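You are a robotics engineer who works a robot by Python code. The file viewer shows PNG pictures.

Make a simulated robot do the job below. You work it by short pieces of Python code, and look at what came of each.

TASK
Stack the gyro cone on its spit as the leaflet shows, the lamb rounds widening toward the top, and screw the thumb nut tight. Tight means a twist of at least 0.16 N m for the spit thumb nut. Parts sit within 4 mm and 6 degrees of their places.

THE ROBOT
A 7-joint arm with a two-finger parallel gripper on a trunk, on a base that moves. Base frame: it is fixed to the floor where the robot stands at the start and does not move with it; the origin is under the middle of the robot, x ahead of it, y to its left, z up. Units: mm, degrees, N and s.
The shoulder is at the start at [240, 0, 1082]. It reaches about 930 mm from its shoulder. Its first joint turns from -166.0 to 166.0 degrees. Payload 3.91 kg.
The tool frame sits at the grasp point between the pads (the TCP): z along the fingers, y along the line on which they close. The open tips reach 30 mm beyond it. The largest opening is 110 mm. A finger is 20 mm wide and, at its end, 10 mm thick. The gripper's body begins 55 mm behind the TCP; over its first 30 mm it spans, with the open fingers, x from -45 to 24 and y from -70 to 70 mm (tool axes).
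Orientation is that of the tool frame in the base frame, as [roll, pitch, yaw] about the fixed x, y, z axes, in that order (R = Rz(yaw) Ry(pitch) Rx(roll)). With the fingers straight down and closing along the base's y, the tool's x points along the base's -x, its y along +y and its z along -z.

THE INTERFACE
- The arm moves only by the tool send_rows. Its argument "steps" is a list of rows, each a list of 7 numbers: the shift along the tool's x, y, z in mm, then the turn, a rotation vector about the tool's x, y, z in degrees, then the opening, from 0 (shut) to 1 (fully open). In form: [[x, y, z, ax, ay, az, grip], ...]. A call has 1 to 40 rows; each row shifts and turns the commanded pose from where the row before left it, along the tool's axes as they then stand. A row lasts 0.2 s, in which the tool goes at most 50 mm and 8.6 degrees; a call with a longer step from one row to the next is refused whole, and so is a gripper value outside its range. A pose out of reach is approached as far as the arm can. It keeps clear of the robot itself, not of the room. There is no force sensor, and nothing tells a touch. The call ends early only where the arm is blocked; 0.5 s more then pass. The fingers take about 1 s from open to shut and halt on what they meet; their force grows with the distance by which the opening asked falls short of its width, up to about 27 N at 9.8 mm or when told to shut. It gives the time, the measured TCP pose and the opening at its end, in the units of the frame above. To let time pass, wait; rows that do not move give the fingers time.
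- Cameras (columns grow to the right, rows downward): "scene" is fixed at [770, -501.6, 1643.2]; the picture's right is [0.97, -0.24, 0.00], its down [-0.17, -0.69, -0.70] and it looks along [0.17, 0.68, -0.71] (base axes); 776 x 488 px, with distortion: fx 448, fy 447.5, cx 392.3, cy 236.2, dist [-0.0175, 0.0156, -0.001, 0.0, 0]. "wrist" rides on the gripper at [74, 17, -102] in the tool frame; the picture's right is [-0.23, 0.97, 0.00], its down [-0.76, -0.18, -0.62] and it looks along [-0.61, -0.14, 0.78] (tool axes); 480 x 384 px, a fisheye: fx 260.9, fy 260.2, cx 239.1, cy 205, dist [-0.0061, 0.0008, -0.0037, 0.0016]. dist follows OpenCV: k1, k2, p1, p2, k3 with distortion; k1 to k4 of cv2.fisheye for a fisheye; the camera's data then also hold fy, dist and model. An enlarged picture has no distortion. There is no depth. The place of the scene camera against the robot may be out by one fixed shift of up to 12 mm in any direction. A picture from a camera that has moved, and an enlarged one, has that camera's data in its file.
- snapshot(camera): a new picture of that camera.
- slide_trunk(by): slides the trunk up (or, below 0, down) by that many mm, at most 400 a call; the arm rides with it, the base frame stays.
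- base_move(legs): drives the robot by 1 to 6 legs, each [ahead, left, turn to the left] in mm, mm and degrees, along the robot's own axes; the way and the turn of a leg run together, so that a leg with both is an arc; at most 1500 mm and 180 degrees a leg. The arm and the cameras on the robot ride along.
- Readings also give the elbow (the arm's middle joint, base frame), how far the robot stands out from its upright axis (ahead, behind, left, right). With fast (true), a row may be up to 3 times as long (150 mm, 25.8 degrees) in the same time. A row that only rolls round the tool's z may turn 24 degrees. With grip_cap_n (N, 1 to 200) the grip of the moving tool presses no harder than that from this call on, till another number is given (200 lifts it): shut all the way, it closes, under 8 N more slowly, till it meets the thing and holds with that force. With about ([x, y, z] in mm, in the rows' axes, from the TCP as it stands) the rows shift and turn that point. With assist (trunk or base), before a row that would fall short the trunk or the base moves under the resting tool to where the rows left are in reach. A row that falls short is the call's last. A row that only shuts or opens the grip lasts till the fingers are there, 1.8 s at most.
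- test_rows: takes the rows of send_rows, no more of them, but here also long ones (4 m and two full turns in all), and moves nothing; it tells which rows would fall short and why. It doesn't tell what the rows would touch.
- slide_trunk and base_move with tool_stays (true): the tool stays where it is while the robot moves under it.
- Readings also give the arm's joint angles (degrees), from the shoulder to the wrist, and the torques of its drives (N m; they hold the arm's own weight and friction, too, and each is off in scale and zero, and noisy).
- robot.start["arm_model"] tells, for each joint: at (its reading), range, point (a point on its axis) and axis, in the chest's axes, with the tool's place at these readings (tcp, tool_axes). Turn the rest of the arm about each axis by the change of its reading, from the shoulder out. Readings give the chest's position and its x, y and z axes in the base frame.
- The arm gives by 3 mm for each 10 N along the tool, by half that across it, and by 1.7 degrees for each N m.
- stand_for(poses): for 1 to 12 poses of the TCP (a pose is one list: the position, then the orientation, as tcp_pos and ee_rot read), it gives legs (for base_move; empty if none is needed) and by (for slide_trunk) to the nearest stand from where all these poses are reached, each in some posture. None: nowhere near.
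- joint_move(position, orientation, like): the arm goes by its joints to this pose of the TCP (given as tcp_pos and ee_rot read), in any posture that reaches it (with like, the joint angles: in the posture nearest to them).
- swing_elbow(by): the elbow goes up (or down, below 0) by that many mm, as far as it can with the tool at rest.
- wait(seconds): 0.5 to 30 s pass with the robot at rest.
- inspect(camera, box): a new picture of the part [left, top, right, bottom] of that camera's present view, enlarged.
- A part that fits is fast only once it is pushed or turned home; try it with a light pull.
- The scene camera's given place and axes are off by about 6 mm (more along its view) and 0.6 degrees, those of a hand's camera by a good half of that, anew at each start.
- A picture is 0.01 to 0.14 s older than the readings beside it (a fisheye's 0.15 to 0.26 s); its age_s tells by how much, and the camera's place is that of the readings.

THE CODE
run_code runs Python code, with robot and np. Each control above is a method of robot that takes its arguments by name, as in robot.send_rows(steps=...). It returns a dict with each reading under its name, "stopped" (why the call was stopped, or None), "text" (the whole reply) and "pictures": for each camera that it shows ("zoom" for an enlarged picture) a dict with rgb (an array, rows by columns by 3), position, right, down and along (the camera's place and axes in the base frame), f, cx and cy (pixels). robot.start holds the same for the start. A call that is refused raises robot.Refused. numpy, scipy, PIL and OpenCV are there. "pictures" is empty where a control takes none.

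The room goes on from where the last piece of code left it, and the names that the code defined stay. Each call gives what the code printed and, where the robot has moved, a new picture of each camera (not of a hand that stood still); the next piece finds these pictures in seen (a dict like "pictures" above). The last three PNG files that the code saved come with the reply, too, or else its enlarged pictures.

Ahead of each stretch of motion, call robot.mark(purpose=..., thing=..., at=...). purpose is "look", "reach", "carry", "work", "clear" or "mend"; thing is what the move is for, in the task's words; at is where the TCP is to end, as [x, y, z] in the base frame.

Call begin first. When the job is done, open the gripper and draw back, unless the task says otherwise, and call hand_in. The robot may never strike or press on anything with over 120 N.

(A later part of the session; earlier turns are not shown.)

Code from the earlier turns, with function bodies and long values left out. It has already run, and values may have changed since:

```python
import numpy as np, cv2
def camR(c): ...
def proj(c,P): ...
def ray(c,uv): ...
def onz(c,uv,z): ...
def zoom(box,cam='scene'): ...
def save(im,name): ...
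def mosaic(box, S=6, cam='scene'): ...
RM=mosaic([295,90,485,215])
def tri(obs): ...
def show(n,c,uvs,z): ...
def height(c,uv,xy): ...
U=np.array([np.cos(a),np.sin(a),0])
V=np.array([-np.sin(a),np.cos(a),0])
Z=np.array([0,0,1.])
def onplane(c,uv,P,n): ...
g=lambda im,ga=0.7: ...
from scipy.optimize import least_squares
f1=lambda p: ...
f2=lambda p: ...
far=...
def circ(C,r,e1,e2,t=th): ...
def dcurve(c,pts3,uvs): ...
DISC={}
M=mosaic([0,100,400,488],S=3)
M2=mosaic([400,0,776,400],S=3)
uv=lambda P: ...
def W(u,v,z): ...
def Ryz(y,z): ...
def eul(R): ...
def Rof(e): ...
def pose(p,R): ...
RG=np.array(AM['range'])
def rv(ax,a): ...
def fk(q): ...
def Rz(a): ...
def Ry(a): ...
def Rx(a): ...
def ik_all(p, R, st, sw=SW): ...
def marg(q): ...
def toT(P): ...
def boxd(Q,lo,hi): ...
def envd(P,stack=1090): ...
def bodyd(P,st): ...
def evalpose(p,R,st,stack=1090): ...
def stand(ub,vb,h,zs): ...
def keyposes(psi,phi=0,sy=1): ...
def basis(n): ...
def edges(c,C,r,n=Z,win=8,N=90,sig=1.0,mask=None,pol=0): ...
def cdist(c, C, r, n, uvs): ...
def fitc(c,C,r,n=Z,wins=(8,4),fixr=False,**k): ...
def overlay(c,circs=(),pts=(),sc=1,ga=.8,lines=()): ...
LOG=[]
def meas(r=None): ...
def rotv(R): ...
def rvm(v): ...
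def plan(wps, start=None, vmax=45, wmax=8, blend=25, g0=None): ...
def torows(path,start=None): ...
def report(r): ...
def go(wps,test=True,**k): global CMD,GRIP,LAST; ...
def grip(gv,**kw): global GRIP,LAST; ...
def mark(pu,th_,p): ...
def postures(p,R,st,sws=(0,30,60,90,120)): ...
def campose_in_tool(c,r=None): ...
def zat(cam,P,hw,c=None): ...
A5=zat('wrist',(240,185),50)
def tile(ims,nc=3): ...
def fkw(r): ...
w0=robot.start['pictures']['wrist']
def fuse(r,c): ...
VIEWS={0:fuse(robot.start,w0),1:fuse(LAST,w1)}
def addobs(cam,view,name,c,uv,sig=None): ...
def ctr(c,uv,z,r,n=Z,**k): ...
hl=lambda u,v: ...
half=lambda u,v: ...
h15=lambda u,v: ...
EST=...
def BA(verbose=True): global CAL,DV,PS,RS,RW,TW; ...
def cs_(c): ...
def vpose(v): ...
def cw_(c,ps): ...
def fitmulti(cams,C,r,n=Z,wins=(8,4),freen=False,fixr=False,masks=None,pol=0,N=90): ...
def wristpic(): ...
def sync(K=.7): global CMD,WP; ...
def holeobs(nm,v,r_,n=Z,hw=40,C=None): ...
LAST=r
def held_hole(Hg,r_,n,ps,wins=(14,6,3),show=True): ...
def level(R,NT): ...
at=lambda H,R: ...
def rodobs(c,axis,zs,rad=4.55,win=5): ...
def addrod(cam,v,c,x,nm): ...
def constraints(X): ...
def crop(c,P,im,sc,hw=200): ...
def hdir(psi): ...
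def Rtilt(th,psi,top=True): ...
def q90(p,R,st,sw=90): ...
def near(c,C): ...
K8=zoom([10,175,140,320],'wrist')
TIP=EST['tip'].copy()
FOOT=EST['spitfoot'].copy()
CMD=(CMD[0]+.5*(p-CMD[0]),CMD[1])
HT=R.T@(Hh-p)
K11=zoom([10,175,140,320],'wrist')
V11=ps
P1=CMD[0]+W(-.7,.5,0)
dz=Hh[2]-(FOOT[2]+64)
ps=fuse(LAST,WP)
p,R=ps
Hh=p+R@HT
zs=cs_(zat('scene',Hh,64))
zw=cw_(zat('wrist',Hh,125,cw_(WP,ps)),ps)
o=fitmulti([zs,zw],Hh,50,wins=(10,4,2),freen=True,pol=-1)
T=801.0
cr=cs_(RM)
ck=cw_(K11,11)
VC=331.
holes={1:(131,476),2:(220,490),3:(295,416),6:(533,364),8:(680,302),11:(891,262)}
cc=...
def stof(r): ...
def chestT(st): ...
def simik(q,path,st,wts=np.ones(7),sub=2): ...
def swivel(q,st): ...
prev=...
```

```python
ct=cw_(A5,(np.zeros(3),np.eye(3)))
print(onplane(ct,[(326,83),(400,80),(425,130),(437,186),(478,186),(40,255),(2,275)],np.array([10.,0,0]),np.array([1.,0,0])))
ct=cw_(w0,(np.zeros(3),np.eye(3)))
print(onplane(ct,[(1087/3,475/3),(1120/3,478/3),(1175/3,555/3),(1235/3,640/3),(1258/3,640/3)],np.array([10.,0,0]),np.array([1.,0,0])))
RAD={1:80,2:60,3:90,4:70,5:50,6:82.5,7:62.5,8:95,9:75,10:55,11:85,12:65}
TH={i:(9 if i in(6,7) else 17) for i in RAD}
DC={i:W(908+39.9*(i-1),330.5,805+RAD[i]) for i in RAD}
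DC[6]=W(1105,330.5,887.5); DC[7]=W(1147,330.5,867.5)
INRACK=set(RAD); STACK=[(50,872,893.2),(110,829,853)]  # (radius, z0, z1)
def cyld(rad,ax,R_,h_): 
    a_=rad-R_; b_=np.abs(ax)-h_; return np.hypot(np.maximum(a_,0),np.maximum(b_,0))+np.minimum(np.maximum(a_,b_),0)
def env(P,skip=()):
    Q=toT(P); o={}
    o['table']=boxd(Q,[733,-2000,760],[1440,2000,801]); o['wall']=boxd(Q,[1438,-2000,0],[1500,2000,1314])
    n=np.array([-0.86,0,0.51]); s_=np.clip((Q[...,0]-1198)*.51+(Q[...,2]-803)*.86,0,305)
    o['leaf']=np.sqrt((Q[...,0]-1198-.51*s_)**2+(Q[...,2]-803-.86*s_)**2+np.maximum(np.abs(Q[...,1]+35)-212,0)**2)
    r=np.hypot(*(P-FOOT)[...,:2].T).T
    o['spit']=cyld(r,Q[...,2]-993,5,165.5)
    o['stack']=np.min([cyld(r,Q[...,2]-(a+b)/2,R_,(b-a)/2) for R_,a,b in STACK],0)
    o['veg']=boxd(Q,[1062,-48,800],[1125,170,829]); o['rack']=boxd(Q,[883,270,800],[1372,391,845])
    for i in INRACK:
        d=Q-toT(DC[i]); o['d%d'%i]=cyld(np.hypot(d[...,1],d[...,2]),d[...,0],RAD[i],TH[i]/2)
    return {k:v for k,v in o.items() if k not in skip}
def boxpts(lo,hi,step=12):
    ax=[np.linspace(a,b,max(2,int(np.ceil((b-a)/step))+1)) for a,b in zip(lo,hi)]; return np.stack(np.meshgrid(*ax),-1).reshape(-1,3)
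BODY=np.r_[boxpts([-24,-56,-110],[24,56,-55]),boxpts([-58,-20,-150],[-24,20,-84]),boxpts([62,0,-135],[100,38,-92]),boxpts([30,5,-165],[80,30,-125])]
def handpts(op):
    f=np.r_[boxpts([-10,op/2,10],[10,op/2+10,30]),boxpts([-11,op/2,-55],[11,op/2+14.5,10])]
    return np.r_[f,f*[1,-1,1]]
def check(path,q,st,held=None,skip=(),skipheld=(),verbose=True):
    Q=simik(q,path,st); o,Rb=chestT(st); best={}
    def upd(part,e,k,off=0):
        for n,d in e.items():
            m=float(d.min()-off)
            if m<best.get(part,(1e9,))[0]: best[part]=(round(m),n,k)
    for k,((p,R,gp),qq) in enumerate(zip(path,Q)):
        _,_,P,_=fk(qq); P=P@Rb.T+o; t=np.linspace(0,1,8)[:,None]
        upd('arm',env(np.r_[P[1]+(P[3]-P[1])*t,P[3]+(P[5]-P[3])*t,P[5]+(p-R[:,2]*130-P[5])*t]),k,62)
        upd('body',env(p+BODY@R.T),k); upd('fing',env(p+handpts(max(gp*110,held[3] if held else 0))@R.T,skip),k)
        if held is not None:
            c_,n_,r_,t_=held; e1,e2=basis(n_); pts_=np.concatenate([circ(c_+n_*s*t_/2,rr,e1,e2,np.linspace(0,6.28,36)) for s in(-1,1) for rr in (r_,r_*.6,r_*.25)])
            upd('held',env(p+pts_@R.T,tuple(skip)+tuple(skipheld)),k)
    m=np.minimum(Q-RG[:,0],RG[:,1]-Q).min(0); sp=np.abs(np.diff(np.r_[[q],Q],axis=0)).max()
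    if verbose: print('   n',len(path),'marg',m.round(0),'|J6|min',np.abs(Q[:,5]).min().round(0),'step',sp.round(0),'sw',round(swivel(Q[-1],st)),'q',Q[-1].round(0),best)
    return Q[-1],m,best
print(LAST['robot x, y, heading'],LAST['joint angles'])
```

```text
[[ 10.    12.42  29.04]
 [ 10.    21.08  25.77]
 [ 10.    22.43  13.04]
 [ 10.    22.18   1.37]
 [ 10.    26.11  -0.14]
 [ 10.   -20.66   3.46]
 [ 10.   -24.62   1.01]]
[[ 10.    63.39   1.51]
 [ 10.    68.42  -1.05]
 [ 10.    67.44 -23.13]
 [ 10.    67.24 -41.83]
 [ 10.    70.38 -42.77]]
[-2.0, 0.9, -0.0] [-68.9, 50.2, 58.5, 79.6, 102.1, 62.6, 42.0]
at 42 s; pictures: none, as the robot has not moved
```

```python
def handpts(op):
    f=np.r_[boxpts([-10,op/2,1.5],[10,op/2+10.8,30]),boxpts([-11,op/2,-55],[11,op/2+14.8,1.5])]
    return np.r_[f,f*[1,-1,1]]
def stS(us,vs,zs=1162.3): P=W(us,vs,0)-np.array([240.,0,0]); return (P[0],P[1],0.,zs)
Rhor=lambda psi:Ryz(-Z,hdir(psi))
out=[]
for us in range(240,481,40):
  for vs in range(-80,281,40):
    st=stS(us,vs)
    for psi in (-30,-40,-50,-55):
      for sw in (45,60,75,90):
        qs=[q90(np.array([*FOOT[:2],z_])-hdir(psi)*ro,Rhor(psi),st,sw) for z_,ro in ((912,58),(1040,75),(1180,58),(1180,95))]
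        if any(q is None for q in qs): continue
        qs=np.array(qs); m=min(marg(qs).min(),np.abs(qs[:,5]).min())
        out.append((us,vs,psi,sw,m,*np.minimum(qs-RG[:,0],RG[:,1]-qs).min(0).round(0),np.abs(qs[:,5]).min()))
out=np.array(out)
for us in range(240,481,40):
    for vs in range(-80,281,80):
        o=out[(out[:,0]==us)&(out[:,1]==vs)]
        print(us,vs,[(int(sw),int(b[2]),int(b[4])) for sw in (45,60,75,90) for oo in [o[o[:,3]==sw]] if len(oo) for b in [oo[oo[:,4].argmax()]]])
```

```text
240 -80 [(45, -30, 4), (60, -55, 0), (75, -30, 0), (90, -30, -2)]
240 0 [(45, -30, 13), (60, -55, -3), (75, -30, 4), (90, -30, 1)]
240 80 [(45, -30, 14), (60, -30, 2), (75, -40, 8), (90, -40, 3)]
240 160 [(45, -40, 18), (60, -30, 0), (75, -40, 3), (90, -50, -2)]
240 240 [(45, -50, 11), (60, -40, -1), (75, -50, 5), (90, -50, 1)]
280 -80 [(45, -30, 7), (60, -55, -2), (75, -30, 2), (90, -30, -2)]
280 0 [(45, -30, 16), (60, -30, 0), (75, -30, 4), (90, -30, 1)]
280 80 [(45, -30, 14), (60, -30, 2), (75, -40, 8), (90, -40, 2)]
280 160 [(45, -40, 17), (60, -40, 6), (75, -50, 6), (90, -50, 0)]
280 240 [(45, -50, 17), (60, -40, 5), (75, -55, 8), (90, -50, 2)]
320 -80 [(45, -30, 8), (60, -30, -4), (75, -30, 4), (90, -30, -2)]
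320 0 [(45, -30, 18), (60, -30, 2), (75, -30, 4), (90, -30, 1)]
320 80 [(45, -40, 15), (60, -30, 2), (75, -40, 7), (90, -40, 1)]
320 160 [(45, -40, 17), (60, -40, 4), (75, -50, 10), (90, -50, 1)]
320 240 [(45, -50, 20), (60, -50, 5), (75, -55, 7), (90, -55, 1)]
360 -80 [(45, -30, 9), (60, -30, -3), (75, -30, 5), (90, -30, -2)]
360 0 [(45, -30, 14), (60, -30, 3), (75, -30, 5), (90, -30, 1)]
360 80 [(45, -40, 15), (60, -30, 2), (75, -40, 7), (90, -40, 1)]
360 160 [(45, -50, 13), (60, -40, 4), (75, -50, 9), (90, -50, 2)]
360 240 [(45, -55, 17), (60, -50, 7), (75, -55, 5), (90, -55, 1)]
400 -80 [(45, -30, 9), (60, -30, -2), (75, -30, 5), (90, -30, -3)]
400 0 [(45, -30, 9), (60, -30, 2), (75, -30, 6), (90, -30, 1)]
400 80 [(45, -40, 9), (60, -40, 1), (75, -40, 7), (90, -40, 2)]
400 160 [(45, -50, 11), (60, -40, 3), (75, -50, 8), (90, -50, 1)]
400 240 [(45, -55, 12), (60, -50, 5), (75, -55, 4), (90, -55, -1)]
440 -80 [(45, -30, 8), (60, -30, -2), (75, -30, 4), (90, -30, -4)]
440 0 [(45, -40, 8), (60, -30, 1), (75, -40, 4), (90, -30, 2)]
440 80 [(45, -50, 8), (60, -40, 1), (75, -50, 4), (90, -40, 2)]
440 160 [(45, -55, 9), (60, -50, 1), (75, -55, 9), (90, -50, 1)]
440 240 [(45, -55, 5), (60, -55, 5), (75, -55, 5), (90, -55, -5)]
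480 -80 [(45, -30, 7), (60, -30, -2), (75, -30, 3), (90, -30, -4)]
480 0 [(45, -40, 7), (60, -30, 0), (75, -40, 3), (90, -30, 0)]
480 80 [(45, -50, 7), (60, -40, -1), (75, -50, 4), (90, -40, -1)]
480 160 [(45, -55, 3), (60, -50, 0), (75, -55, 3), (90, -50, 0)]
480 240 [(45, -55, -1), (60, -55, -1), (75, -55, -1), (90, -55, -7)]
at 42 s; pictures: none, as the robot has not moved
```

```python
def qb(p,R,st,sw=90):
    o=ik_all(p,R,st,np.array([sw],float))
    return None if o is None else o[0][0,1]
Rhor=lambda psi:Ryz(Z,hdir(psi))
def dphi(phi): return Z*np.cos(np.radians(phi))+V*np.sin(np.radians(phi))
Rrack=lambda phi:Ryz(U,-dphi(phi))
out=[]
for us in range(320,561,40):
  for vs in range(80,481,80):
    st=stS(us,vs)
    for psi in (20,10,0,-10,-20,-30,-40,-50):
      for sw in (45,60,75,90):
        qs=[qb(np.array([*FOOT[:2],z_])-hdir(psi)*ro,Rhor(psi),st,sw) for z_,ro in ((912,58),(1040,75),(1180,58),(1180,95))]
        if any(q is None for q in qs): continue
        qs=np.array(qs); m=min(marg(qs).min(),np.abs(qs[:,5]).min())
        out.append((us,vs,psi,sw,m))
out=np.array(out)
for us in range(320,561,40):
    for vs in range(80,481,80):
        o=out[(out[:,0]==us)&(out[:,1]==vs)]
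        print(us,vs,[(int(sw),int(b[2]),int(b[4])) for sw in (60,75,90) for oo in [o[o[:,3]==sw]] if len(oo) for b in [oo[oo[:,4].argmax()]]])
for i,phi,us,vs in ((5,40,480,300),(10,40,680,290),(12,10,720,290),(8,10,580,290),(1,10,380,300)):
    for sw in (60,90):
        P=DC[i]+dphi(phi)*(RAD[i]+6)
        print(i,sw,[None if q is None else q.round(0).tolist() for q in (qb(P,Rrack(phi),stS(us,vs),sw),qb(P+Z*190,Rrack(phi),stS(us,vs),sw))])
```

```text
320 80 [(60, 20, 8), (75, -30, 10), (90, -30, 14)]
320 160 [(60, -30, 10), (75, -30, 10), (90, -40, 10)]
320 240 [(60, 0, 12), (75, -40, 15), (90, -40, 15)]
320 320 [(60, -40, 16), (75, -40, 16), (90, -50, 17)]
320 400 [(60, -10, 22), (75, -20, 20), (90, -50, 24)]
320 480 [(60, -20, 31), (75, -20, 31), (90, -20, 30)]
360 80 [(60, -30, 2), (75, -30, 7), (90, -30, 7)]
360 160 [(60, -40, 4), (75, -40, 8), (90, -40, 10)]
360 240 [(60, -40, 8), (75, -40, 8), (90, -50, 8)]
360 320 [(60, -10, 9), (75, -50, 14), (90, -50, 14)]
360 400 [(60, -10, 15), (75, -50, 17), (90, -50, 17)]
360 480 [(60, -20, 25), (75, -20, 24), (90, -20, 24)]
400 80 [(60, -40, 1), (75, -50, 3), (90, -40, 2)]
400 160 [(60, -40, 3), (75, -40, 3), (90, -40, 3)]
400 240 [(60, -50, 5), (75, -50, 7), (90, -50, 8)]
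400 320 [(60, -50, 7), (75, -50, 7), (90, -50, 7)]
400 400 [(60, -50, 10), (75, -50, 10), (90, -50, 10)]
400 480 [(60, -20, 20), (75, -20, 17), (90, -20, 17)]
440 80 [(60, -40, 1), (75, -50, 4), (90, -40, -4)]
440 160 [(60, -50, 1), (75, -40, -2), (90, -40, -2)]
440 240 [(60, -50, 1), (75, -50, 1), (90, -50, 1)]
440 320 [(60, -50, 0), (75, -50, 0), (90, -50, 0)]
440 400 [(60, -20, 5), (75, -20, 5), (90, -20, 5)]
440 480 [(60, -20, 13), (75, -30, 12), (90, -30, 12)]
480 80 [(60, -40, -1), (75, -50, 4), (90, -30, -10)]
480 160 [(60, -50, 0), (75, -50, -6), (90, -50, -6)]
480 240 [(60, -50, -5), (75, -50, -5), (90, -50, -5)]
480 320 [(60, -10, -3), (75, -50, -5), (90, -50, -5)]
480 400 [(60, -20, 1), (75, -20, 1), (90, -20, 1)]
480 480 [(60, -30, 8), (75, -30, 8), (90, -30, 8)]
520 80 [(60, -50, -3), (75, -50, 1), (90, -40, -14)]
520 160 [(60, -50, -6), (75, -50, -6), (90, -50, -11)]
520 240 [(60, -50, -11), (75, -50, -11), (90, -50, -11)]
520 320 [(60, -10, -11), (75, -50, -12), (90, -50, -12)]
520 400 [(60, -20, -1), (75, -20, -4), (90, -20, -5)]
520 480 [(60, -30, 4), (75, -30, 4), (90, -30, 4)]
560 80 [(60, -50, -4), (75, -50, -3), (90, -50, -14)]
560 160 [(60, -50, -11), (75, -50, -11), (90, -50, -15)]
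560 240 [(60, -50, -18), (75, -50, -18), (90, -50, -18)]
560 320 [(60, -20, -16), (75, -20, -16), (90, -20, -16)]
560 400 [(60, -20, -8), (75, -30, -10), (90, -30, -10)]
560 480 [(60, -30, 2), (75, -30, 1), (90, -30, 0)]
5 60 [[-64.0, 65.0, 70.0, 70.0, -99.0, -89.0, 76.0], [-61.0, 79.0, 61.0, 71.0, -108.0, -99.0, 64.0]]
5 90 [[-66.0, 82.0, 96.0, 70.0, -124.0, -73.0, 82.0], [-66.0, 96.0, 86.0, 71.0, -133.0, -84.0, 73.0]]
10 60 [[-64.0, 66.0, 70.0, 70.0, -99.0, -90.0, 77.0], [-62.0, 81.0, 60.0, 70.0, -109.0, -100.0, 65.0]]
10 90 [[-67.0, 83.0, 95.0, 70.0, -125.0, -75.0, 83.0], [-67.0, 97.0, 85.0, 70.0, -133.0, -85.0, 74.0]]
12 60 [[-51.0, 72.0, 66.0, 69.0, -73.0, -101.0, 65.0], [-46.0, 89.0, 57.0, 61.0, -81.0, -114.0, 64.0]]
12 90 [[-54.0, 88.0, 91.0, 69.0, -98.0, -84.0, 64.0], [-51.0, 103.0, 82.0, 61.0, -107.0, -99.0, 65.0]]
8 60 [[-53.0, 75.0, 63.0, 75.0, -77.0, -106.0, 62.0], [-47.0, 94.0, 54.0, 61.0, -85.0, -118.0, 62.0]]
8 90 [[-58.0, 93.0, 88.0, 75.0, -101.0, -88.0, 61.0], [-53.0, 108.0, 79.0, 61.0, -110.0, -103.0, 64.0]]
1 60 [[-64.0, 69.0, 68.0, 96.0, -78.0, -107.0, 52.0], [-57.0, 86.0, 54.0, 87.0, -92.0, -119.0, 47.0]]
1 90 [[-68.0, 91.0, 89.0, 96.0, -99.0, -84.0, 51.0], [-66.0, 105.0, 76.0, 87.0, -113.0, -99.0, 52.0]]
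at 42 s; pictures: none, as the robot has not moved
```

```python
ORDER=[5,10,2,7,12,4,9,1,6,11,3,8]
PHI={5:42,10:40,2:40,7:42,12:20,4:20,9:20,1:15,6:15,11:15,3:15,8:15}
OV={5:21,10:24,2:24,7:21,12:28,4:28,9:28,1:30,6:26,11:30,3:30,8:30}
PSI=-30; US0,VS0=330,400
def grasp_pose(i,C=None):
    C=DC[i] if C is None else C; d=dphi(PHI[i]); return C+d*(RAD[i]-OV[i]+30),Rrack(PHI[i])
def backoff(i,cl=25):
    P,R=grasp_pose(i); pts_=np.r_[handpts(26),BODY]@R.T
    for s in range(45,200,5):
        Q=toT(P-R[:,2]*s+pts_)
        if all((np.hypot(Q[:,1]-330.5,Q[:,2]-DC[j][2])-RAD[j]).min()>cl for j in INRACK if j<=i): return s
def us_for(i): 
    u=DC[i]@U; return US0 if u<1000 else min(u-590,745)
def path_out(i,start,st,ztop):
    # from the released round to before round i (as seen from the spit stand)
    p,R=start; P,Rg=grasp_pose(i); du=us_for(i)-US0
    pre=P-Rg[:,2]*backoff(i)-U*du; p1=p-R[:,2]*50
    mid=np.array([*(p1-R[:,2]*25+V*60)[:2],max(p[2]+30,(p[2]+pre[2])/2+45)])
    Rm=R@rvm(rotv(R.T@Rg)*.35)
    return [(p1,R,None,25),(mid,Rm,None),(pre+Z*35-V*30-U*15,R@rvm(rotv(R.T@Rg)*.85),None),(pre,Rg,(TH[i]+8)/110,30)]
def lift_pose(i,P):
    top=max([DC[j][2]+RAD[j] for j in INRACK if j<i]+[850]); return P+Z*(top+22-805)
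def path_in(i,start,HT,Rl,hov):
    p,R=start; c=p+R@HT; ah=lambda H,R_:H-R_@HT; Rm=lambda s:R@rvm(rotv(R.T@Rl)*s)
    c1=c+(hov-c)*.45; c1[2]=max(c[2]+20,hov[2]-5); c2=hov+(c-hov)*[1,1,0]/np.linalg.norm((c-hov)[:2])*60+Z*14
    return [(ah(c1,Rm(.65)),Rm(.65),0),(ah(c2,Rl),Rl,0),(ah(hov,Rl),Rl,0,25)]
def simall():
    global INRACK,STACK
    sv=(set(INRACK),list(STACK)); ztop=893.2; S0=stS(US0,VS0); cur=None
    try:
      for i in ORDER:
        print('disc',i,'us',round(us_for(i)),'back',backoff(i)); P,Rg=grasp_pose(i); Si=stS(us_for(i),VS0); du=us_for(i)-US0
        if cur is None: cur=(P-Rg[:,2]*backoff(i),Rg); q=qb(*cur,Si,85)
        else:
            pa=plan(path_out(i,cur,S0,ztop),start=cur,g0=.25); q,_,_=check(pa,q,S0,skip=('stack',)); cur=(pa[-1][0]+U*du,pa[-1][1])
        op=(TH[i]+8)/110
        pa=plan([(P,Rg,op)],start=cur,g0=op); q,_,_=check(pa,q,Si,skip=('d%d'%i,)); INRACK.discard(i)
        HT=Rg.T@(DC[i]-P); held=(HT,np.array([0,1.,0]),RAD[i],TH[i]); Pl=lift_pose(i,P)
        pa=plan([(Pl,Rg,0)],start=(P,Rg),g0=0); q,_,_=check(pa,q,Si,held,skipheld=('rack','table'),verbose=False)
        cur=(Pl-U*du,Rg); Rl=Rhor(PSI); hov=TIP+Z*(TH[i]/2+10)
        pa=plan(path_in(i,cur,HT,Rl,hov),start=cur,g0=0); q,_,_=check(pa,q,S0,held,skipheld=('rack',))
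        Pd=np.array([*TIP[:2],ztop+12.5+TH[i]/2])-Rl@HT
        pa=plan([(Pd,Rl,0)],start=pa[-1][:2],g0=0); q,_,_=check(pa,q,S0,held,skipheld=('spit',))
        cur=(Pd,Rl); STACK.append((RAD[i],ztop,ztop+TH[i])); ztop+=TH[i]
    finally: INRACK,STACK=sv
simall()
```

```text
5 marg [ 96. -14. -13.  11. 116.  49. 112.] |J6|min 10.0 step 22.0 sw 164 q [-40. 124. 160.  74. -26.  66. -60.] {'arm': (71, 'stack', 0), 'body': (43, 'stack', 0), 'fing': (36, 'd1', 10)}
   n 4 marg [124.   1. -13.  70. 136.  50. 112.] |J6|min 56.0 step 4.0 sw 162 q [-36. 118. 159.  77. -28.  56. -59.] {'arm': (28, 'd8', 3), 'body': (7, 'd8', 3), 'fing': (8, 'd8', 1)}
   n 16 marg [102. -39. -11.  17. -18.  45.  63.] |J6|min 15.0 step 39.0 sw 161 q [ -13.  148.  142.  125. -182.   61.  109.] {'arm': (135, 'spit', 15), 'body': (121, 'spit', 15), 'fing': (36, 'spit', 15), 'held': (13, 'spit', 14)}
   n 7 marg [151. -24.  -6.  22. -17.  32.  59.] |J6|min 62.0 step 7.0 sw 153 q [  -6.  115.  153.  116. -169.   83.  113.] {'arm': (80, 'stack', 6), 'body': (55, 'stack', 6), 'fing': (2, 'stack', 6), 'held': (13, 'stack', 6)}
disc 12 us 745 back 115
   n 15 marg [113. -29.  -6.   9. -15.  28.  58.] |J6|min 8.0 step 16.0 sw 147 q [ -43.  127.  137.   76. -165.  -61.   84.] {'arm': (84, 'stack', 0), 'body': (57, 'stack', 0), 'fing': (44, 'spit', 0)}
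   n 5 marg [122.  -3.   6.  69.  -1.  54.  88.] |J6|min 50.0 step 4.0 sw 146 q [ -37.  118.  141.   78. -162.  -50.   82.] {'arm': (29, 'wall', 0), 'body': (18, 'd11', 4), 'fing': (4, 'd11', 2)}
   n 16 marg [104. -35.  13.  19. -18.  46.  53.] |J6|min 3.0 step 13.0 sw 152 q [ -24.  143.  129.  124. -182.   61.  119.] {'arm': (131, 'spit', 15), 'body': (117, 'spit', 15), 'fing': (32, 'spit', 15), 'held': (13, 'spit', 14)}
   n 7 marg [140. -18.   3.  23. -18.  35.  50.] |J6|min 61.0 step 7.0 sw 143 q [ -14.  113.  144.  116. -166.   80.  122.] {'arm': (74, 'stack', 6), 'body': (59, 'stack', 4), 'fing': (2, 'stack', 6), 'held': (13, 'stack', 6)}
disc 4 us 438 back 95
   n 15 marg [117. -25.  -5.  10. -23.  31.  50.] |J6|min 6.0 step 16.0 sw 160 q [ -35.  133.  152.   80. -180.  -57.   93.] {'arm': (77, 'stack', 0), 'body': (64, 'stack', 0), 'fing': (39, 'spit', 0)}
   n 4 marg [130.  -8.  -7.  65. -16.  59.  79.] |J6|min 48.0 step 4.0 sw 159 q [ -31.  125.  154.   82. -178.  -48.   92.] {'arm': (36, 'd3', 3), 'body': (18, 'd3', 3), 'fing': (4, 'd3', 2)}
   n 16 marg [ 98. -37.  -3.  17. -39.  48.  37.] |J6|min 4.0 step 13.0 sw 136 q [ -35.  131.  113.  125. -183.   62.  135.] {'arm': (136, 'spit', 15), 'body': (122, 'spit', 15), 'fing': (37, 'spit', 15), 'held': (14, 'spit', 14)}
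   n 6 marg [130.  -5.  16.  22. -17.  39.  37.] |J6|min 63.0 step 6.0 sw 129 q [ -25.  107.  131.  118. -162.   76.  134.] {'arm': (77, 'stack', 5), 'body': (62, 'stack', 5), 'fing': (2, 'stack', 5), 'held': (13, 'stack', 5)}
disc 9 us 637 back 95
   n 15 marg [109. -29. -22.   8. -50.  35.  37.] |J6|min 8.0 step 17.0 sw 172 q [ -25.  136.  169.   80. -194.  -59.  102.] {'arm': (77, 'stack', 0), 'body': (64, 'stack', 0), 'fing': (44, 'spit', 0)}
   n 4 marg [140. -12. -22.  65. -31.  57.  70.] |J6|min 49.0 step 4.0 sw 171 q [ -22.  129.  168.   82. -195.  -49.  102.] {'arm': (36, 'd8', 3), 'body': (18, 'd8', 3), 'fing': (4, 'd8', 2)}
   n 16 marg [ 109.  -46.  -21.   16. -198.   44. -114.] |J6|min 9.0 step 56.0 sw 165 q [  -9.  151.  148.  126. -362.  -61.  286.] {'arm': (141, 'spit', 15), 'body': (127, 'spit', 15), 'fing': (42, 'spit', 15), 'held': (15, 'spit', 14)}
   n 6 marg [ 155.  -26.   -8.   21. -198.   34. -118.] |J6|min 62.0 step 7.0 sw 158 q [  -4.  124.  155.  120. -353.  -81.  290.] {'arm': (77, 'stack', 5), 'body': (62, 'stack', 5), 'fing': (2, 'stack', 5), 'held': (13, 'stack', 5)}
disc 1 us 330 back 55
   n 15 marg [ 122.  -33.   -8.    8. -197.   30. -118.] |J6|min 4.0 step 14.0 sw 155 q [ -36.  132.  145.   84. -347.   54.  262.] {'arm': (78, 'stack', 0), 'body': (65, 'stack', 0), 'fing': (25, 'd1', 14)}
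   n 3 marg [ 128.   -7.    0.   62. -183.   62.  -90.] |J6|min 48.0 step 3.0 sw 154 q [ -34.  127.  147.   85. -346.   48.  261.] {'arm': (68, 'd1', 2), 'body': (39, 'd3', 2), 'fing': (44, 'd3', 2)}
   n 16 marg [  99.  -39.    3.   15. -198.   53. -129.] |J6|min 4.0 step 13.0 sw 150 q [ -27.  142.  126.  127. -362.  -62.  301.] {'arm': (132, 'd3', 0), 'body': (106, 'd3', 0), 'fing': (45, 'spit', 15), 'held': (15, 'spit', 13)}
   n 5 marg [ 138.  -16.    9.   20. -197.   37. -132.] |J6|min 64.0 step 7.0 sw 142 q [ -19.  119.  138.  122. -349.  -78.  304.] {'arm': (75, 'stack', 4), 'body': (60, 'stack', 4), 'fing': (2, 'stack', 4), 'held': (13, 'stack', 4)}
disc 6 us 515 back 70
   n 15 marg [ 117.  -31.  -18.    7. -215.   34. -132.] |J6|min 6.0 step 15.0 sw 170 q [ -23.  137.  165.   80. -366.   57.  274.] {'arm': (76, 'stack', 0), 'body': (63, 'stack', 0), 'fing': (50, 'd3', 14)}
   n 4 marg [ 141.  -12.  -19.   65. -202.   58. -102.] |J6|min 50.0 step 3.0 sw 169 q [ -22.  131.  166.   82. -365.   50.  274.] {'arm': (70, 'd8', 3), 'body': (39, 'd8', 3), 'fing': (50, 'd8', 2)}
   n 16 marg [  93.  -45.  -17.   15. -260.   43. -173.] |J6|min 7.0 step 35.0 sw 115 q [ -43.  113.  100.  128. -362.  -64.  336.] {'arm': (142, 'stack', 15), 'body': (114, 'stack', 15), 'fing': (51, 'spit', 15), 'held': (15, 'spit', 13)}
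   n 5 marg [ 122.   12.   31.   19. -197.   45. -164.] |J6|min 65.0 step 7.0 sw 110 q [ -37.   98.  116.  124. -342.  -70.  332.] {'arm': (76, 'stack', 4), 'body': (61, 'stack', 3), 'fing': (2, 'stack', 4), 'held': (13, 'stack', 4)}
disc 11 us 717 back 75
   n 15 marg [ 100.  -10.   31.    6. -325.   41. -248.] |J6|min 26.0 step 29.0 sw 117 q [ -53.  113.  106.   80. -489.  -71.  420.] {'arm': (80, 'stack', 0), 'body': (67, 'stack', 0), 'fing': (50, 'd3', 14)}
   n 4 marg [ 111.   11.   36.   65. -325.   44. -248.] |J6|min 65.0 step 3.0 sw 117 q [ -50.  108.  111.   82. -485.  -65.  418.] {'arm': (68, 'd11', 3), 'body': (55, 'd11', 3), 'fing': (84, 'd8', 3)}
   n 16 marg [  92.  -28.   48.   15. -332.   32. -248.] |J6|min 10.0 step 36.0 sw 112 q [ -43.  111.   98.  128. -363.  -64.  339.] {'arm': (136, 'stack', 15), 'body': (107, 'stack', 15), 'fing': (50, 'spit', 15), 'held': (15, 'spit', 13)}
   n 5 marg [ 121.   14.   34.   19. -198.   46. -167.] |J6|min 64.0 step 7.0 sw 108 q [ -39.   98.  113.  125. -344.  -69.  335.] {'arm': (72, 'stack', 4), 'body': (57, 'stack', 3), 'fing': (1, 'stack', 4), 'held': (13, 'stack', 4)}
disc 3 us 330 back 60
   n 15 marg [ 101.   -5.   33.    6. -322.   36. -255.] |J6|min 29.0 step 25.0 sw 112 q [ -42.  106.  106.   59. -486.  -79.  427.] {'arm': (76, 'stack', 0), 'body': (63, 'stack', 0), 'fing': (30, 'd3', 14)}
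   n 3 marg [ 122.   19.   39.   57. -321.   37. -254.] |J6|min 74.0 step 3.0 sw 112 q [ -41.  102.  108.   60. -484.  -74.  425.] {'arm': (68, 'd3', 2), 'body': (55, 'd3', 2), 'fing': (105, 'rack', 2)}
   n 16 marg [  96.  -15.   42.   17. -322.   37. -253.] |J6|min 20.0 step 25.0 sw 107 q [ -44.  107.   96.  128. -363.  -65.  344.] {'arm': (125, 'stack', 15), 'body': (95, 'stack', 15), 'fing': (55, 'spit', 15), 'held': (15, 'spit', 13)}
   n 4 marg [ 120.   19.   38.   18. -196.   47. -171.] |J6|min 65.0 step 6.0 sw 104 q [ -41.   95.  109.  126. -346.  -68.  340.] {'arm': (75, 'stack', 3), 'body': (60, 'stack', 3), 'fing': (2, 'stack', 3), 'held': (13, 'stack', 3)}
disc 8 us 597 back 55
   n 15 marg [  97.    4.   38.    5. -317.   39. -244.] |J6|min 40.0 step 18.0 sw 108 q [ -54.  107.   99.   80. -481.  -76.  416.] {'arm': (76, 'stack', 0), 'body': (63, 'stack', 0), 'fing': (63, 'spit', 0)}
   n 3 marg [ 110.   17.   45.   65. -316.   40. -244.] |J6|min 71.0 step 3.0 sw 108 q [ -52.  104.  102.   82. -478.  -71.  415.] {'arm': (68, 'd8', 2), 'body': (55, 'd8', 2), 'fing': (115, 'rack', 2)}
   n 16 marg [  91.   -3.   50.   13. -317.   39. -242.] |J6|min 34.0 step 18.0 sw 103 q [ -45.  102.   93.  129. -363.  -65.  349.] {'arm': (114, 'stack', 15), 'body': (83, 'stack', 15), 'fing': (60, 'spit', 15), 'held': (12, 'stack', 5)}
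   n 4 marg [ 119.   23.   42.   18. -197.   47. -176.] |J6|min 66.0 step 6.0 sw 100 q [ -43.   93.  105.  128. -348.  -68.  345.] {'arm': (75, 'stack', 3), 'body': (60, 'stack', 3), 'fing': (2, 'stack', 3), 'held': (12, 'stack', 3)}
at 42 s; pictures: none, as the robot has not moved
```

```python
import time
def score(Q): return min(np.minimum(Q-RG[:,0],RG[:,1]-Q).min(),np.abs(Q[:,5]).min()-10)
def trial(us,vs,psi,sw,discs=(5,8),full=False):
    global US0,VS0
    US0,VS0=us,vs; S0=stS(us,vs); Rl=Rhor(psi); sc=[]
    for i in discs:
        P,Rg=grasp_pose(i); HT=Rg.T@(DC[i]-P); du=us_for(i)-us; hov=TIP+Z*18
        q=qb(hov-Rl@HT,Rl,S0,sw)
        if q is None: return -99
        cur=(lift_pose(i,P)-U*du,Rg); pa=plan(path_in(i,cur,HT,Rl,hov),start=cur,g0=0)
        rev=pa[::-1][1:]+[(*cur,0),(P-U*du+Z*90,Rg,0),(P-U*du,Rg,0)]
        Q=simik(q,rev,S0); zl=915 if i==5 else 1070
        Q2=simik(q,[(np.array([*TIP[:2],z_])-Rl@HT,Rl,0) for z_ in np.linspace(1176,zl,5)],S0)
        sc.append(min(score(Q),score(Q2)))
        if full: print(i,'rack q',Q[-1].round(0),'sw',round(swivel(Q[-1],S0)),'J6min',np.abs(Q[:,5]).min().round(0),'low',Q2[-1].round(0),'hover',q.round(0),np.minimum(Q-RG[:,0],RG[:,1]-Q).min(0).round(0))
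    return min(sc)
t0=time.time(); res=[]
for us in (260,330):
  for vs in (280,360,440):
    for psi in (10,-5,-20):
      for sw in (30,50,70):
        res.append((round(trial(us,vs,psi,sw)),us,vs,psi,sw))
res.sort(reverse=True); print(res[:14],time.time()-t0)
trial(*res[0][1:],discs=(5,2,12,8),full=True)
```

```text
[(9, 260, 280, -20, 70), (6, 330, 280, -20, 70), (3, 260, 360, -20, 70), (1, 330, 360, -20, 70), (-2, 260, 440, -20, 70), (-3, 260, 280, -20, 50), (-4, 330, 440, -20, 70), (-4, 330, 280, -20, 50), (-4, 260, 280, -5, 70), (-6, 330, 280, -5, 70), (-9, 260, 360, -5, 70), (-9, 260, 360, -20, 50), (-11, 330, 360, -20, 50), (-12, 330, 360, -5, 70)] 19.805489778518677
5 rack q [ -66.   72.   81.   66. -112.  -84.   82.] sw 73 J6min 50.0 low [-60.  45.  99. 106.  38. -40.   9.] hover [-51.  74.  78. 120.  -3. -59.  21.] [88. 35. 66. 22. 42. 21. 90.]
2 rack q [ -36.   81.   76.   13. -114.  -93.  102.] sw 75 J6min 46.0 low [-56.  62.  89. 119.  13. -53.  18.] hover [-52.  74.  78. 121.  -3. -60.  21.] [93. 27. 69.  2. 47.  9. 70.]
12 rack q [-61.  81.  83.  73. -98. -86.  67.] sw 79 J6min 56.0 low [-56.  62.  89. 120.  13. -53.  18.] hover [-52.  74.  78. 122.  -3. -60.  21.] [ 92.  26.  64.  21.  55.  14. 105.]
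8 rack q [-62.  86.  81.  78. -97. -91.  62.] sw 80 J6min 59.0 low [-59.  62.  91. 125.  14. -56.  18.] hover [-55.  73.  79. 127.  -3. -62.  21.] [ 90.  22.  66.  15.  56.   9. 109.]
at 42 s; pictures: none, as the robot has not moved
```

```python
res=[]
for us in (300,340):
  for vs in (260,320,380):
    for psi in (-12,-20,-28):
      for sw in (70,80,90):
        res.append((round(trial(us,vs,psi,sw,discs=(5,2,8))),us,vs,psi,sw))
res.sort(reverse=True); print(res[:14])
trial(*res[0][1:],discs=(5,2,12,1,3,8),full=True)
```

```text
[(14, 300, 380, -28, 80), (13, 300, 380, -20, 90), (13, 300, 320, -28, 80), (12, 300, 320, -20, 90), (12, 300, 320, -28, 70), (12, 300, 260, -28, 70), (11, 340, 380, -20, 90), (11, 340, 380, -28, 90), (11, 340, 380, -28, 80), (11, 300, 320, -20, 80), (10, 300, 260, -20, 80), (9, 300, 320, -12, 90), (9, 300, 260, -12, 90), (9, 300, 260, -20, 70)]
5 rack q [ -62.   75.   88.   75. -115.  -72.   72.] sw 79 J6min 43.0 low [-47.  56. 105. 106.  39. -48.  -4.] hover [-43.  82.  83. 119.  -2. -60.  11.] [ 94.  26.  59.  22.  39.  32. 100.]
2 rack q [ -51.   79.   86.   57. -117.  -77.   78.] sw 81 J6min 41.0 low [-45.  71.  94. 119.  14. -57.   7.] hover [-44.  82.  83. 121.  -2. -61.  11.] [97. 24. 61. 23. 40. 28. 94.]
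12 rack q [ -55.   85.   89.   78. -101.  -79.   57.] sw 86 J6min 55.0 low [-46.  71.  94. 119.  14. -57.   7.] hover [-44.  82.  83. 121.  -2. -61.  11.] [ 99.  23.  58.  21.  51.  21. 115.]
1 rack q [ -52.   89.   89.   77. -101.  -82.   55.] sw 88 J6min 57.0 low [-47.  71.  95. 122.  15. -58.   7.] hover [-45.  82.  83. 124.  -2. -62.  11.] [ 99.  25.  58.  19.  58.  26. 117.]
3 rack q [ -37.   90.   87.   47. -102.  -87.   69.] sw 88 J6min 53.0 low [-48.  71.  95. 123.  15. -59.   7.] hover [-46.  82.  84. 125.  -2. -63.  11.] [102.  19.  60.  20.  57.  12.  98.]
8 rack q [ -55.   90.   86.   82. -101.  -85.   52.] sw 87 J6min 59.0 low [-49.  71.  96. 124.  15. -60.   7.] hover [-46.  82.  84. 126.  -2. -63.  11.] [ 97.  19.  61.  16.  52.  14. 119.]
at 42 s; pictures: none, as the robot has not moved
```

```python
US0,VS0,PSI=300,380,-27
def jpath(qa,qb_,st,n=20,gp=.25):
    o,Rb=chestT(st); out=[]
    for s in np.linspace(0,1,n)[1:]:
        p,R,_,_=fk(qa+(qb_-qa)*s); out.append((o+Rb@p,Rb@R,gp))
    return out
def checkq(qa,qb_,st,n=20):
    o,Rb=chestT(st); best={}; tr=[]
    for s in np.linspace(0,1,n):
        p,R,P,_=fk(qa+(qb_-qa)*s); p=o+Rb@p; R=Rb@R; P=P@Rb.T+o; t=np.linspace(0,1,8)[:,None]; tr.append(toT(p))
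        for part,pts_,off in (('arm',np.r_[P[1]+(P[3]-P[1])*t,P[3]+(P[5]-P[3])*t],62),('hand',p+np.r_[BODY,handpts(30)]@R.T,0)):
            for k,d in env(pts_).items():
                if d.min()-off<best.get(part,(1e9,))[0]: best[part]=(round(d.min()-off),k,round(s,2))
    print(best); print(np.array(tr)[::3].round(0).tolist())
p0,R0_=CMD; stN=stof(LAST)
wp=[(p0-R0_[:,2]*55,R0_,1,30),(W(825,135,1065),R0_,.25)]
pa=plan(wp,g0=1); q1,_,_=check(pa,LAST['joint angles'],stN,skip=('stack',))
i=5; Si=stS(us_for(i),VS0); P,Rg=grasp_pose(i); print(backoff(i),toT(P)); pre=P-Rg[:,2]*110
qt=qb(pre,Rg,Si,78); print(qt.round(0),toT(pre)); checkq(q1,qt,Si); print(Si,stN)
```

```text
n 7 marg [ 86.  64.  89.  55.  62.  38. 130.] |J6|min 63.0 step 3.0 sw 43 q [-78.  60.  52.  92.  94.  77.  32.] {'arm': (54, 'stack', 0), 'body': (32, 'spit', 0), 'fing': (50, 'spit', 0)}
115 [1067.6   369.98  898.85]
[ -66.   81.   82.   72. -119.  -83.   74.] [1067.6   443.58  980.59]
{'arm': (163, 'table', np.float64(0.0)), 'hand': (34, 'd6', np.float64(1.0))}
[[1069.0, 562.0, 1065.0], [1099.0, 494.0, 1168.0], [1141.0, 514.0, 1244.0], [1202.0, 570.0, 1229.0], [1237.0, 591.0, 1127.0], [1203.0, 545.0, 1013.0], [1105.0, 466.0, 972.0]]
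(np.float64(151.02673453726447), np.float64(468.61482357808904), 0.0, 1162.3) (-2.0, 0.9, -0.0, 1162.0)
at 42 s; pictures: none, as the robot has not moved
```

```python
def resync():
    global CMD,WP
    WP=wristpic(); CMD=fuse(LAST,WP)
def base_to(st,head=True):
    global LAST,CMD
    x,y,hd=LAST['robot x, y, heading']; d=Rz(-hd)@np.array([st[0]-x,st[1]-y,0]); turn=st[2]-hd if abs(st[2]-hd)>1.0 else 0.
    old=CMD
    r=robot.base_move(legs=[[round(float(d[0]),1),round(float(d[1]),1),float(turn)]]); LAST=r
    x2,y2,h2=r['robot x, y, heading']; Rd=Rz(h2-hd); CMD=(np.array([x2,y2,0])+Rd@(old[0]-[x,y,0]),Rd@old[1])
    print('base',r['robot x, y, heading'],'aim',np.round(st[:2],1)); report(r)
    if r['stopped']: print(r['text']); raise RuntimeError('base stopped')
    resync()
mark('clear','base plate',wp[-1][0]); grip(1); go(wp)
mark('reach','lamb round 1 (100 mm)',P)
base_to(Si)
pre=P-Rg[:,2]*140; stN=stof(LAST); qt=qb(pre,Rg,stN,78); checkq(np.array(LAST['joint angles']),qt,stN)
r=robot.joint_move(position=[float(x) for x in pre],orientation=[float(x) for x in eul(Rg)],like=[float(x) for x in qt]); LAST=r; CMD=(pre,Rg); report(r); sync(.3)
```

```text
t 42.9 stopped None | uvz [895.7  68.2 903. ] err [-0.9  1.   0.4] rot err [ 0.01 -0.1   0.22] open 109.9
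   q [-68.9, 50.1, 58.5, 79.5, 102.2, 62.5, 42.1] elbow [415. 176. 944.] tq [0.25, 11.58, -7.1, 5.21, -0.58, -0.54, -0.11]
t 44.7 stopped None | uvz [ 824.7  134.4 1064.3] err [-0.3 -0.6 -0.7] rot err [-0.24 -0.08  0.19] open 27.2
   q [-78.2, 59.1, 50.9, 92.1, 94.5, 78.0, 32.2] elbow [384. 236. 999.] tq [0.41, 11.53, -7.49, 4.0, -0.7, -0.59, -0.05]
base [156.1, 467.2, 0.1] aim [151.  468.6]
t 49.0 stopped None | uvz [1068.6  559.2 1064.5] err [-5.1 -2.  -0.5] rot err [-0.29 -0.16 -0.01] open 27.2
   q [-78.2, 59.1, 50.9, 92.2, 94.5, 77.9, 32.1] elbow [631. 660. 998.] tq [0.3, 11.46, -7.79, 4.48, -0.46, -0.6, -0.14]
{'arm': (157, 'table', np.float64(0.0)), 'hand': (63, 'd6', np.float64(1.0))}
[[1071.0, 562.0, 1064.0], [1102.0, 498.0, 1173.0], [1143.0, 523.0, 1252.0], [1203.0, 586.0, 1239.0], [1238.0, 610.0, 1138.0], [1202.0, 565.0, 1028.0], [1105.0, 486.0, 992.0]]
t 54.3 stopped None | uvz [1067.2  463.9 1002.1] err [-0.4  0.2 -0.8] rot err [-0.11  0.05 -0.22] open 27.2
   q [-66.5, 79.3, 75.8, 70.5, -115.8, -88.5, 74.0] elbow [ 712.  650. 1105.] tq [-0.24, 13.59, -9.53, 1.67, -0.76, 0.08, -0.02]
   fused-cmd [ 0.3 -0.3 -0.3] [-0.12  0.01 -0.08]
at 54 s; pictures: scene, wrist
```

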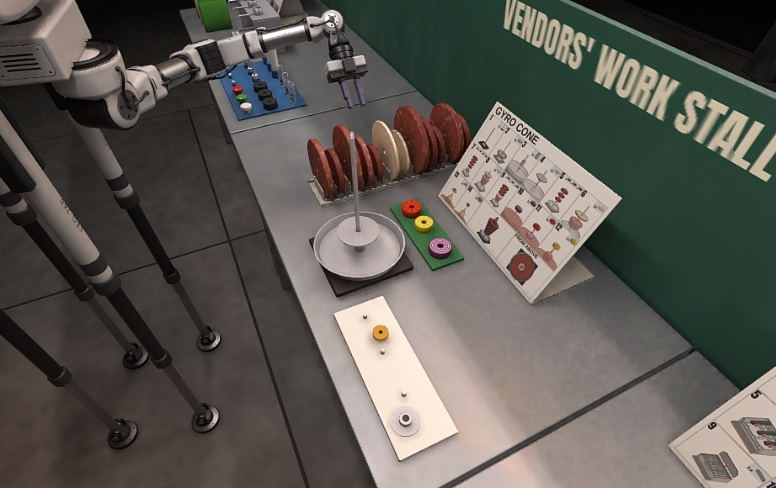

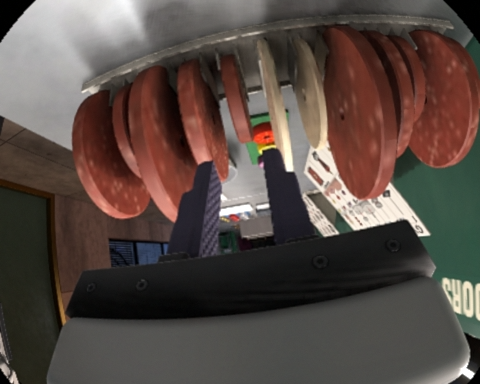

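```python
ps=fuse(LAST,WP); VIEWS[12]=ps
za=cw_(zoom([170,25,330,185],'wrist'),ps); zb=cw_(zoom([65,55,235,225],'wrist'),ps); zc=cw_(zoom([300,20,480,200],'wrist'),ps)
def dcirc(i,C=None,n=U,ch=1.5):
    C=DC[i] if C is None else C; return [(C+s*n*(TH[i]/2-ch),RAD[i],n) for s in(-1,1)]
save(overlay(za,dcirc(4)+dcirc(5)+dcirc(6)+dcirc(7),pts=[EST['tomato'],EST['lemon']],sc=2.2),'a.png')
save(tile([overlay(zb,dcirc(1)+dcirc(3),sc=1.5),overlay(zc,dcirc(8)+dcirc(11),sc=1.5)]),'b.png')
```

```text
at 54 s; pictures: a.png, b.png
```

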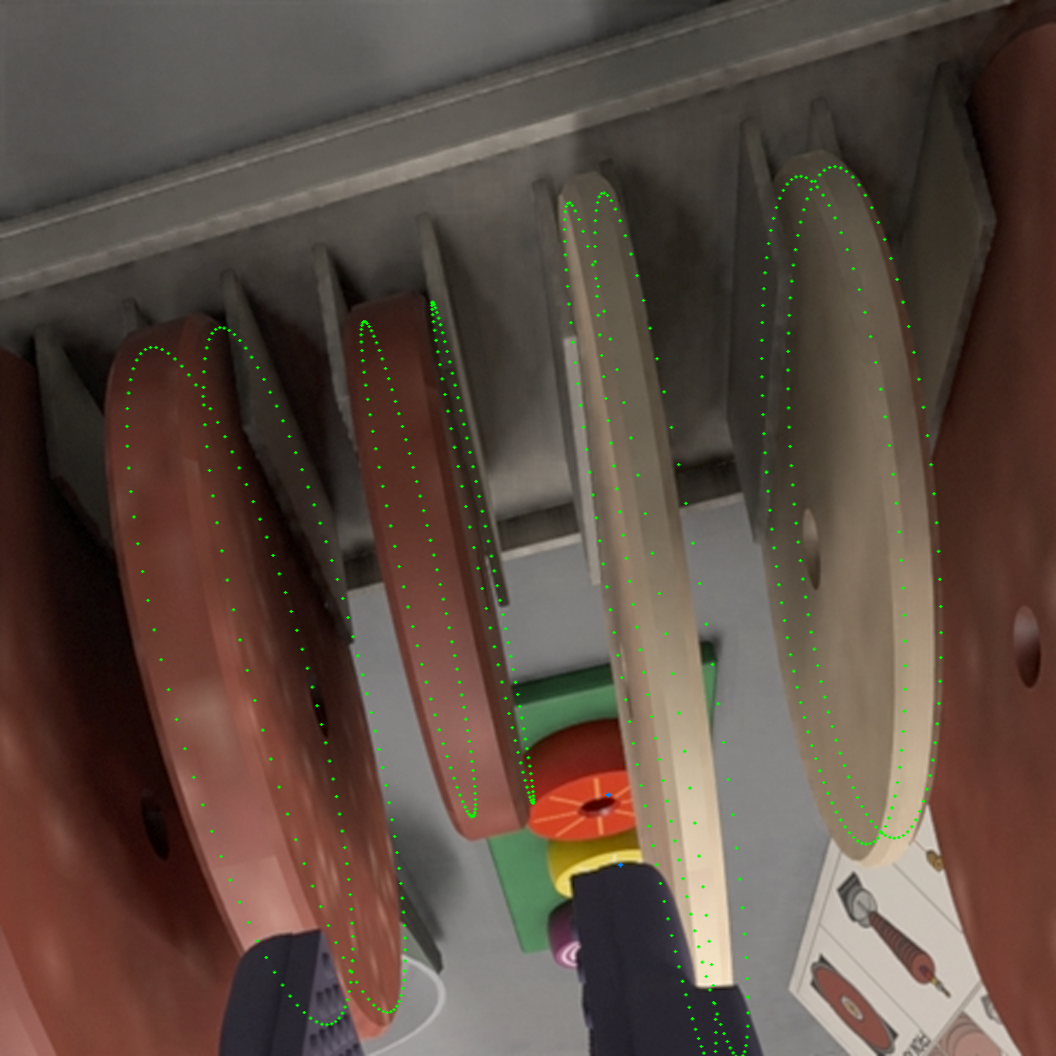

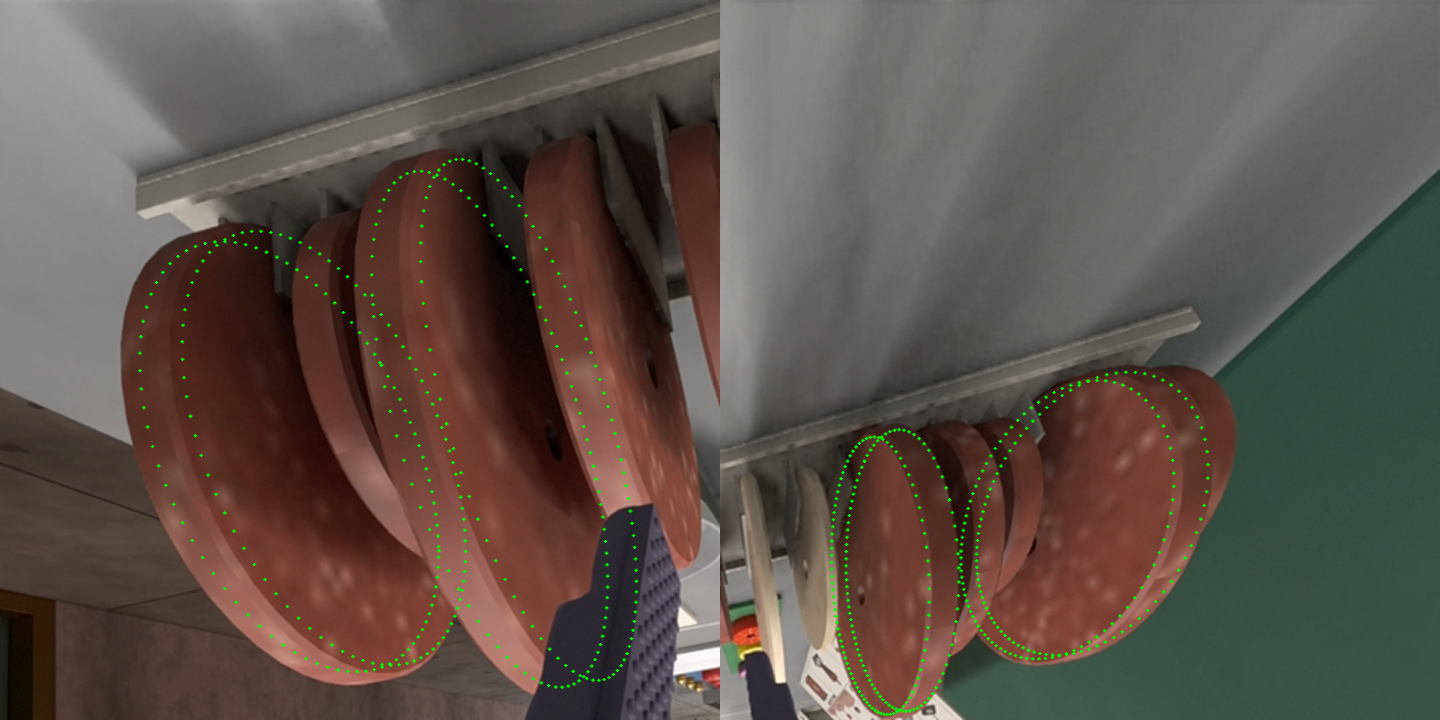

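```python
p,R=ps; op=LAST['opening']
zs=cs_(zat('scene',p+R@[0,0,-25],64))
fp=[p+R@[sx*10.1,sy*(op/2+.9),30] for sx in(-1,1) for sy in(-1,1)]
save(overlay(zs,pts=fp,sc=1.8,ga=.6)[100:800,350:1050],'a.png'); print([(proj(zs,x)[0]*1.8+.4-[350,100]).round(1) for x in fp])
zd=cw_(zoom([300,140,400,240],'wrist'),ps); ze=cw_(zoom([225,95,305,175],'wrist'),ps)
save(tile([overlay(zd,pts=[EST[k] for k in('lf1','lf2','lf4','lf5','leafc')],sc=1.5),overlay(ze,pts=[EST[k] for k in('tomato','lemon','onion')],sc=1.5)]),'b.png')
print([(k,(proj(zd,EST[k])[0]*1.5+.25).round(1)) for k in('lf1','lf2','lf4','lf5','leafc')],(proj(ze,EST['tomato'])[0]*1.5+.25).round(1),zd['f'],ze['f'])
```

```text
[array([347.4, 516.2]), array([450.3, 492.4]), array([328.8, 536.5]), array([430.4, 513. ])]
[('lf1', array([105.1, 286.3])), ('lf2', array([ 43.6, 269.2])), ('lf4', array([150.2, 382.6])), ('lf5', array([ 69.6, 225.1])), ('leafc', array([ 150.9, -143.6]))] [378.1 386.6] 975.5 1388.4
at 54 s; pictures: a.png, b.png
```

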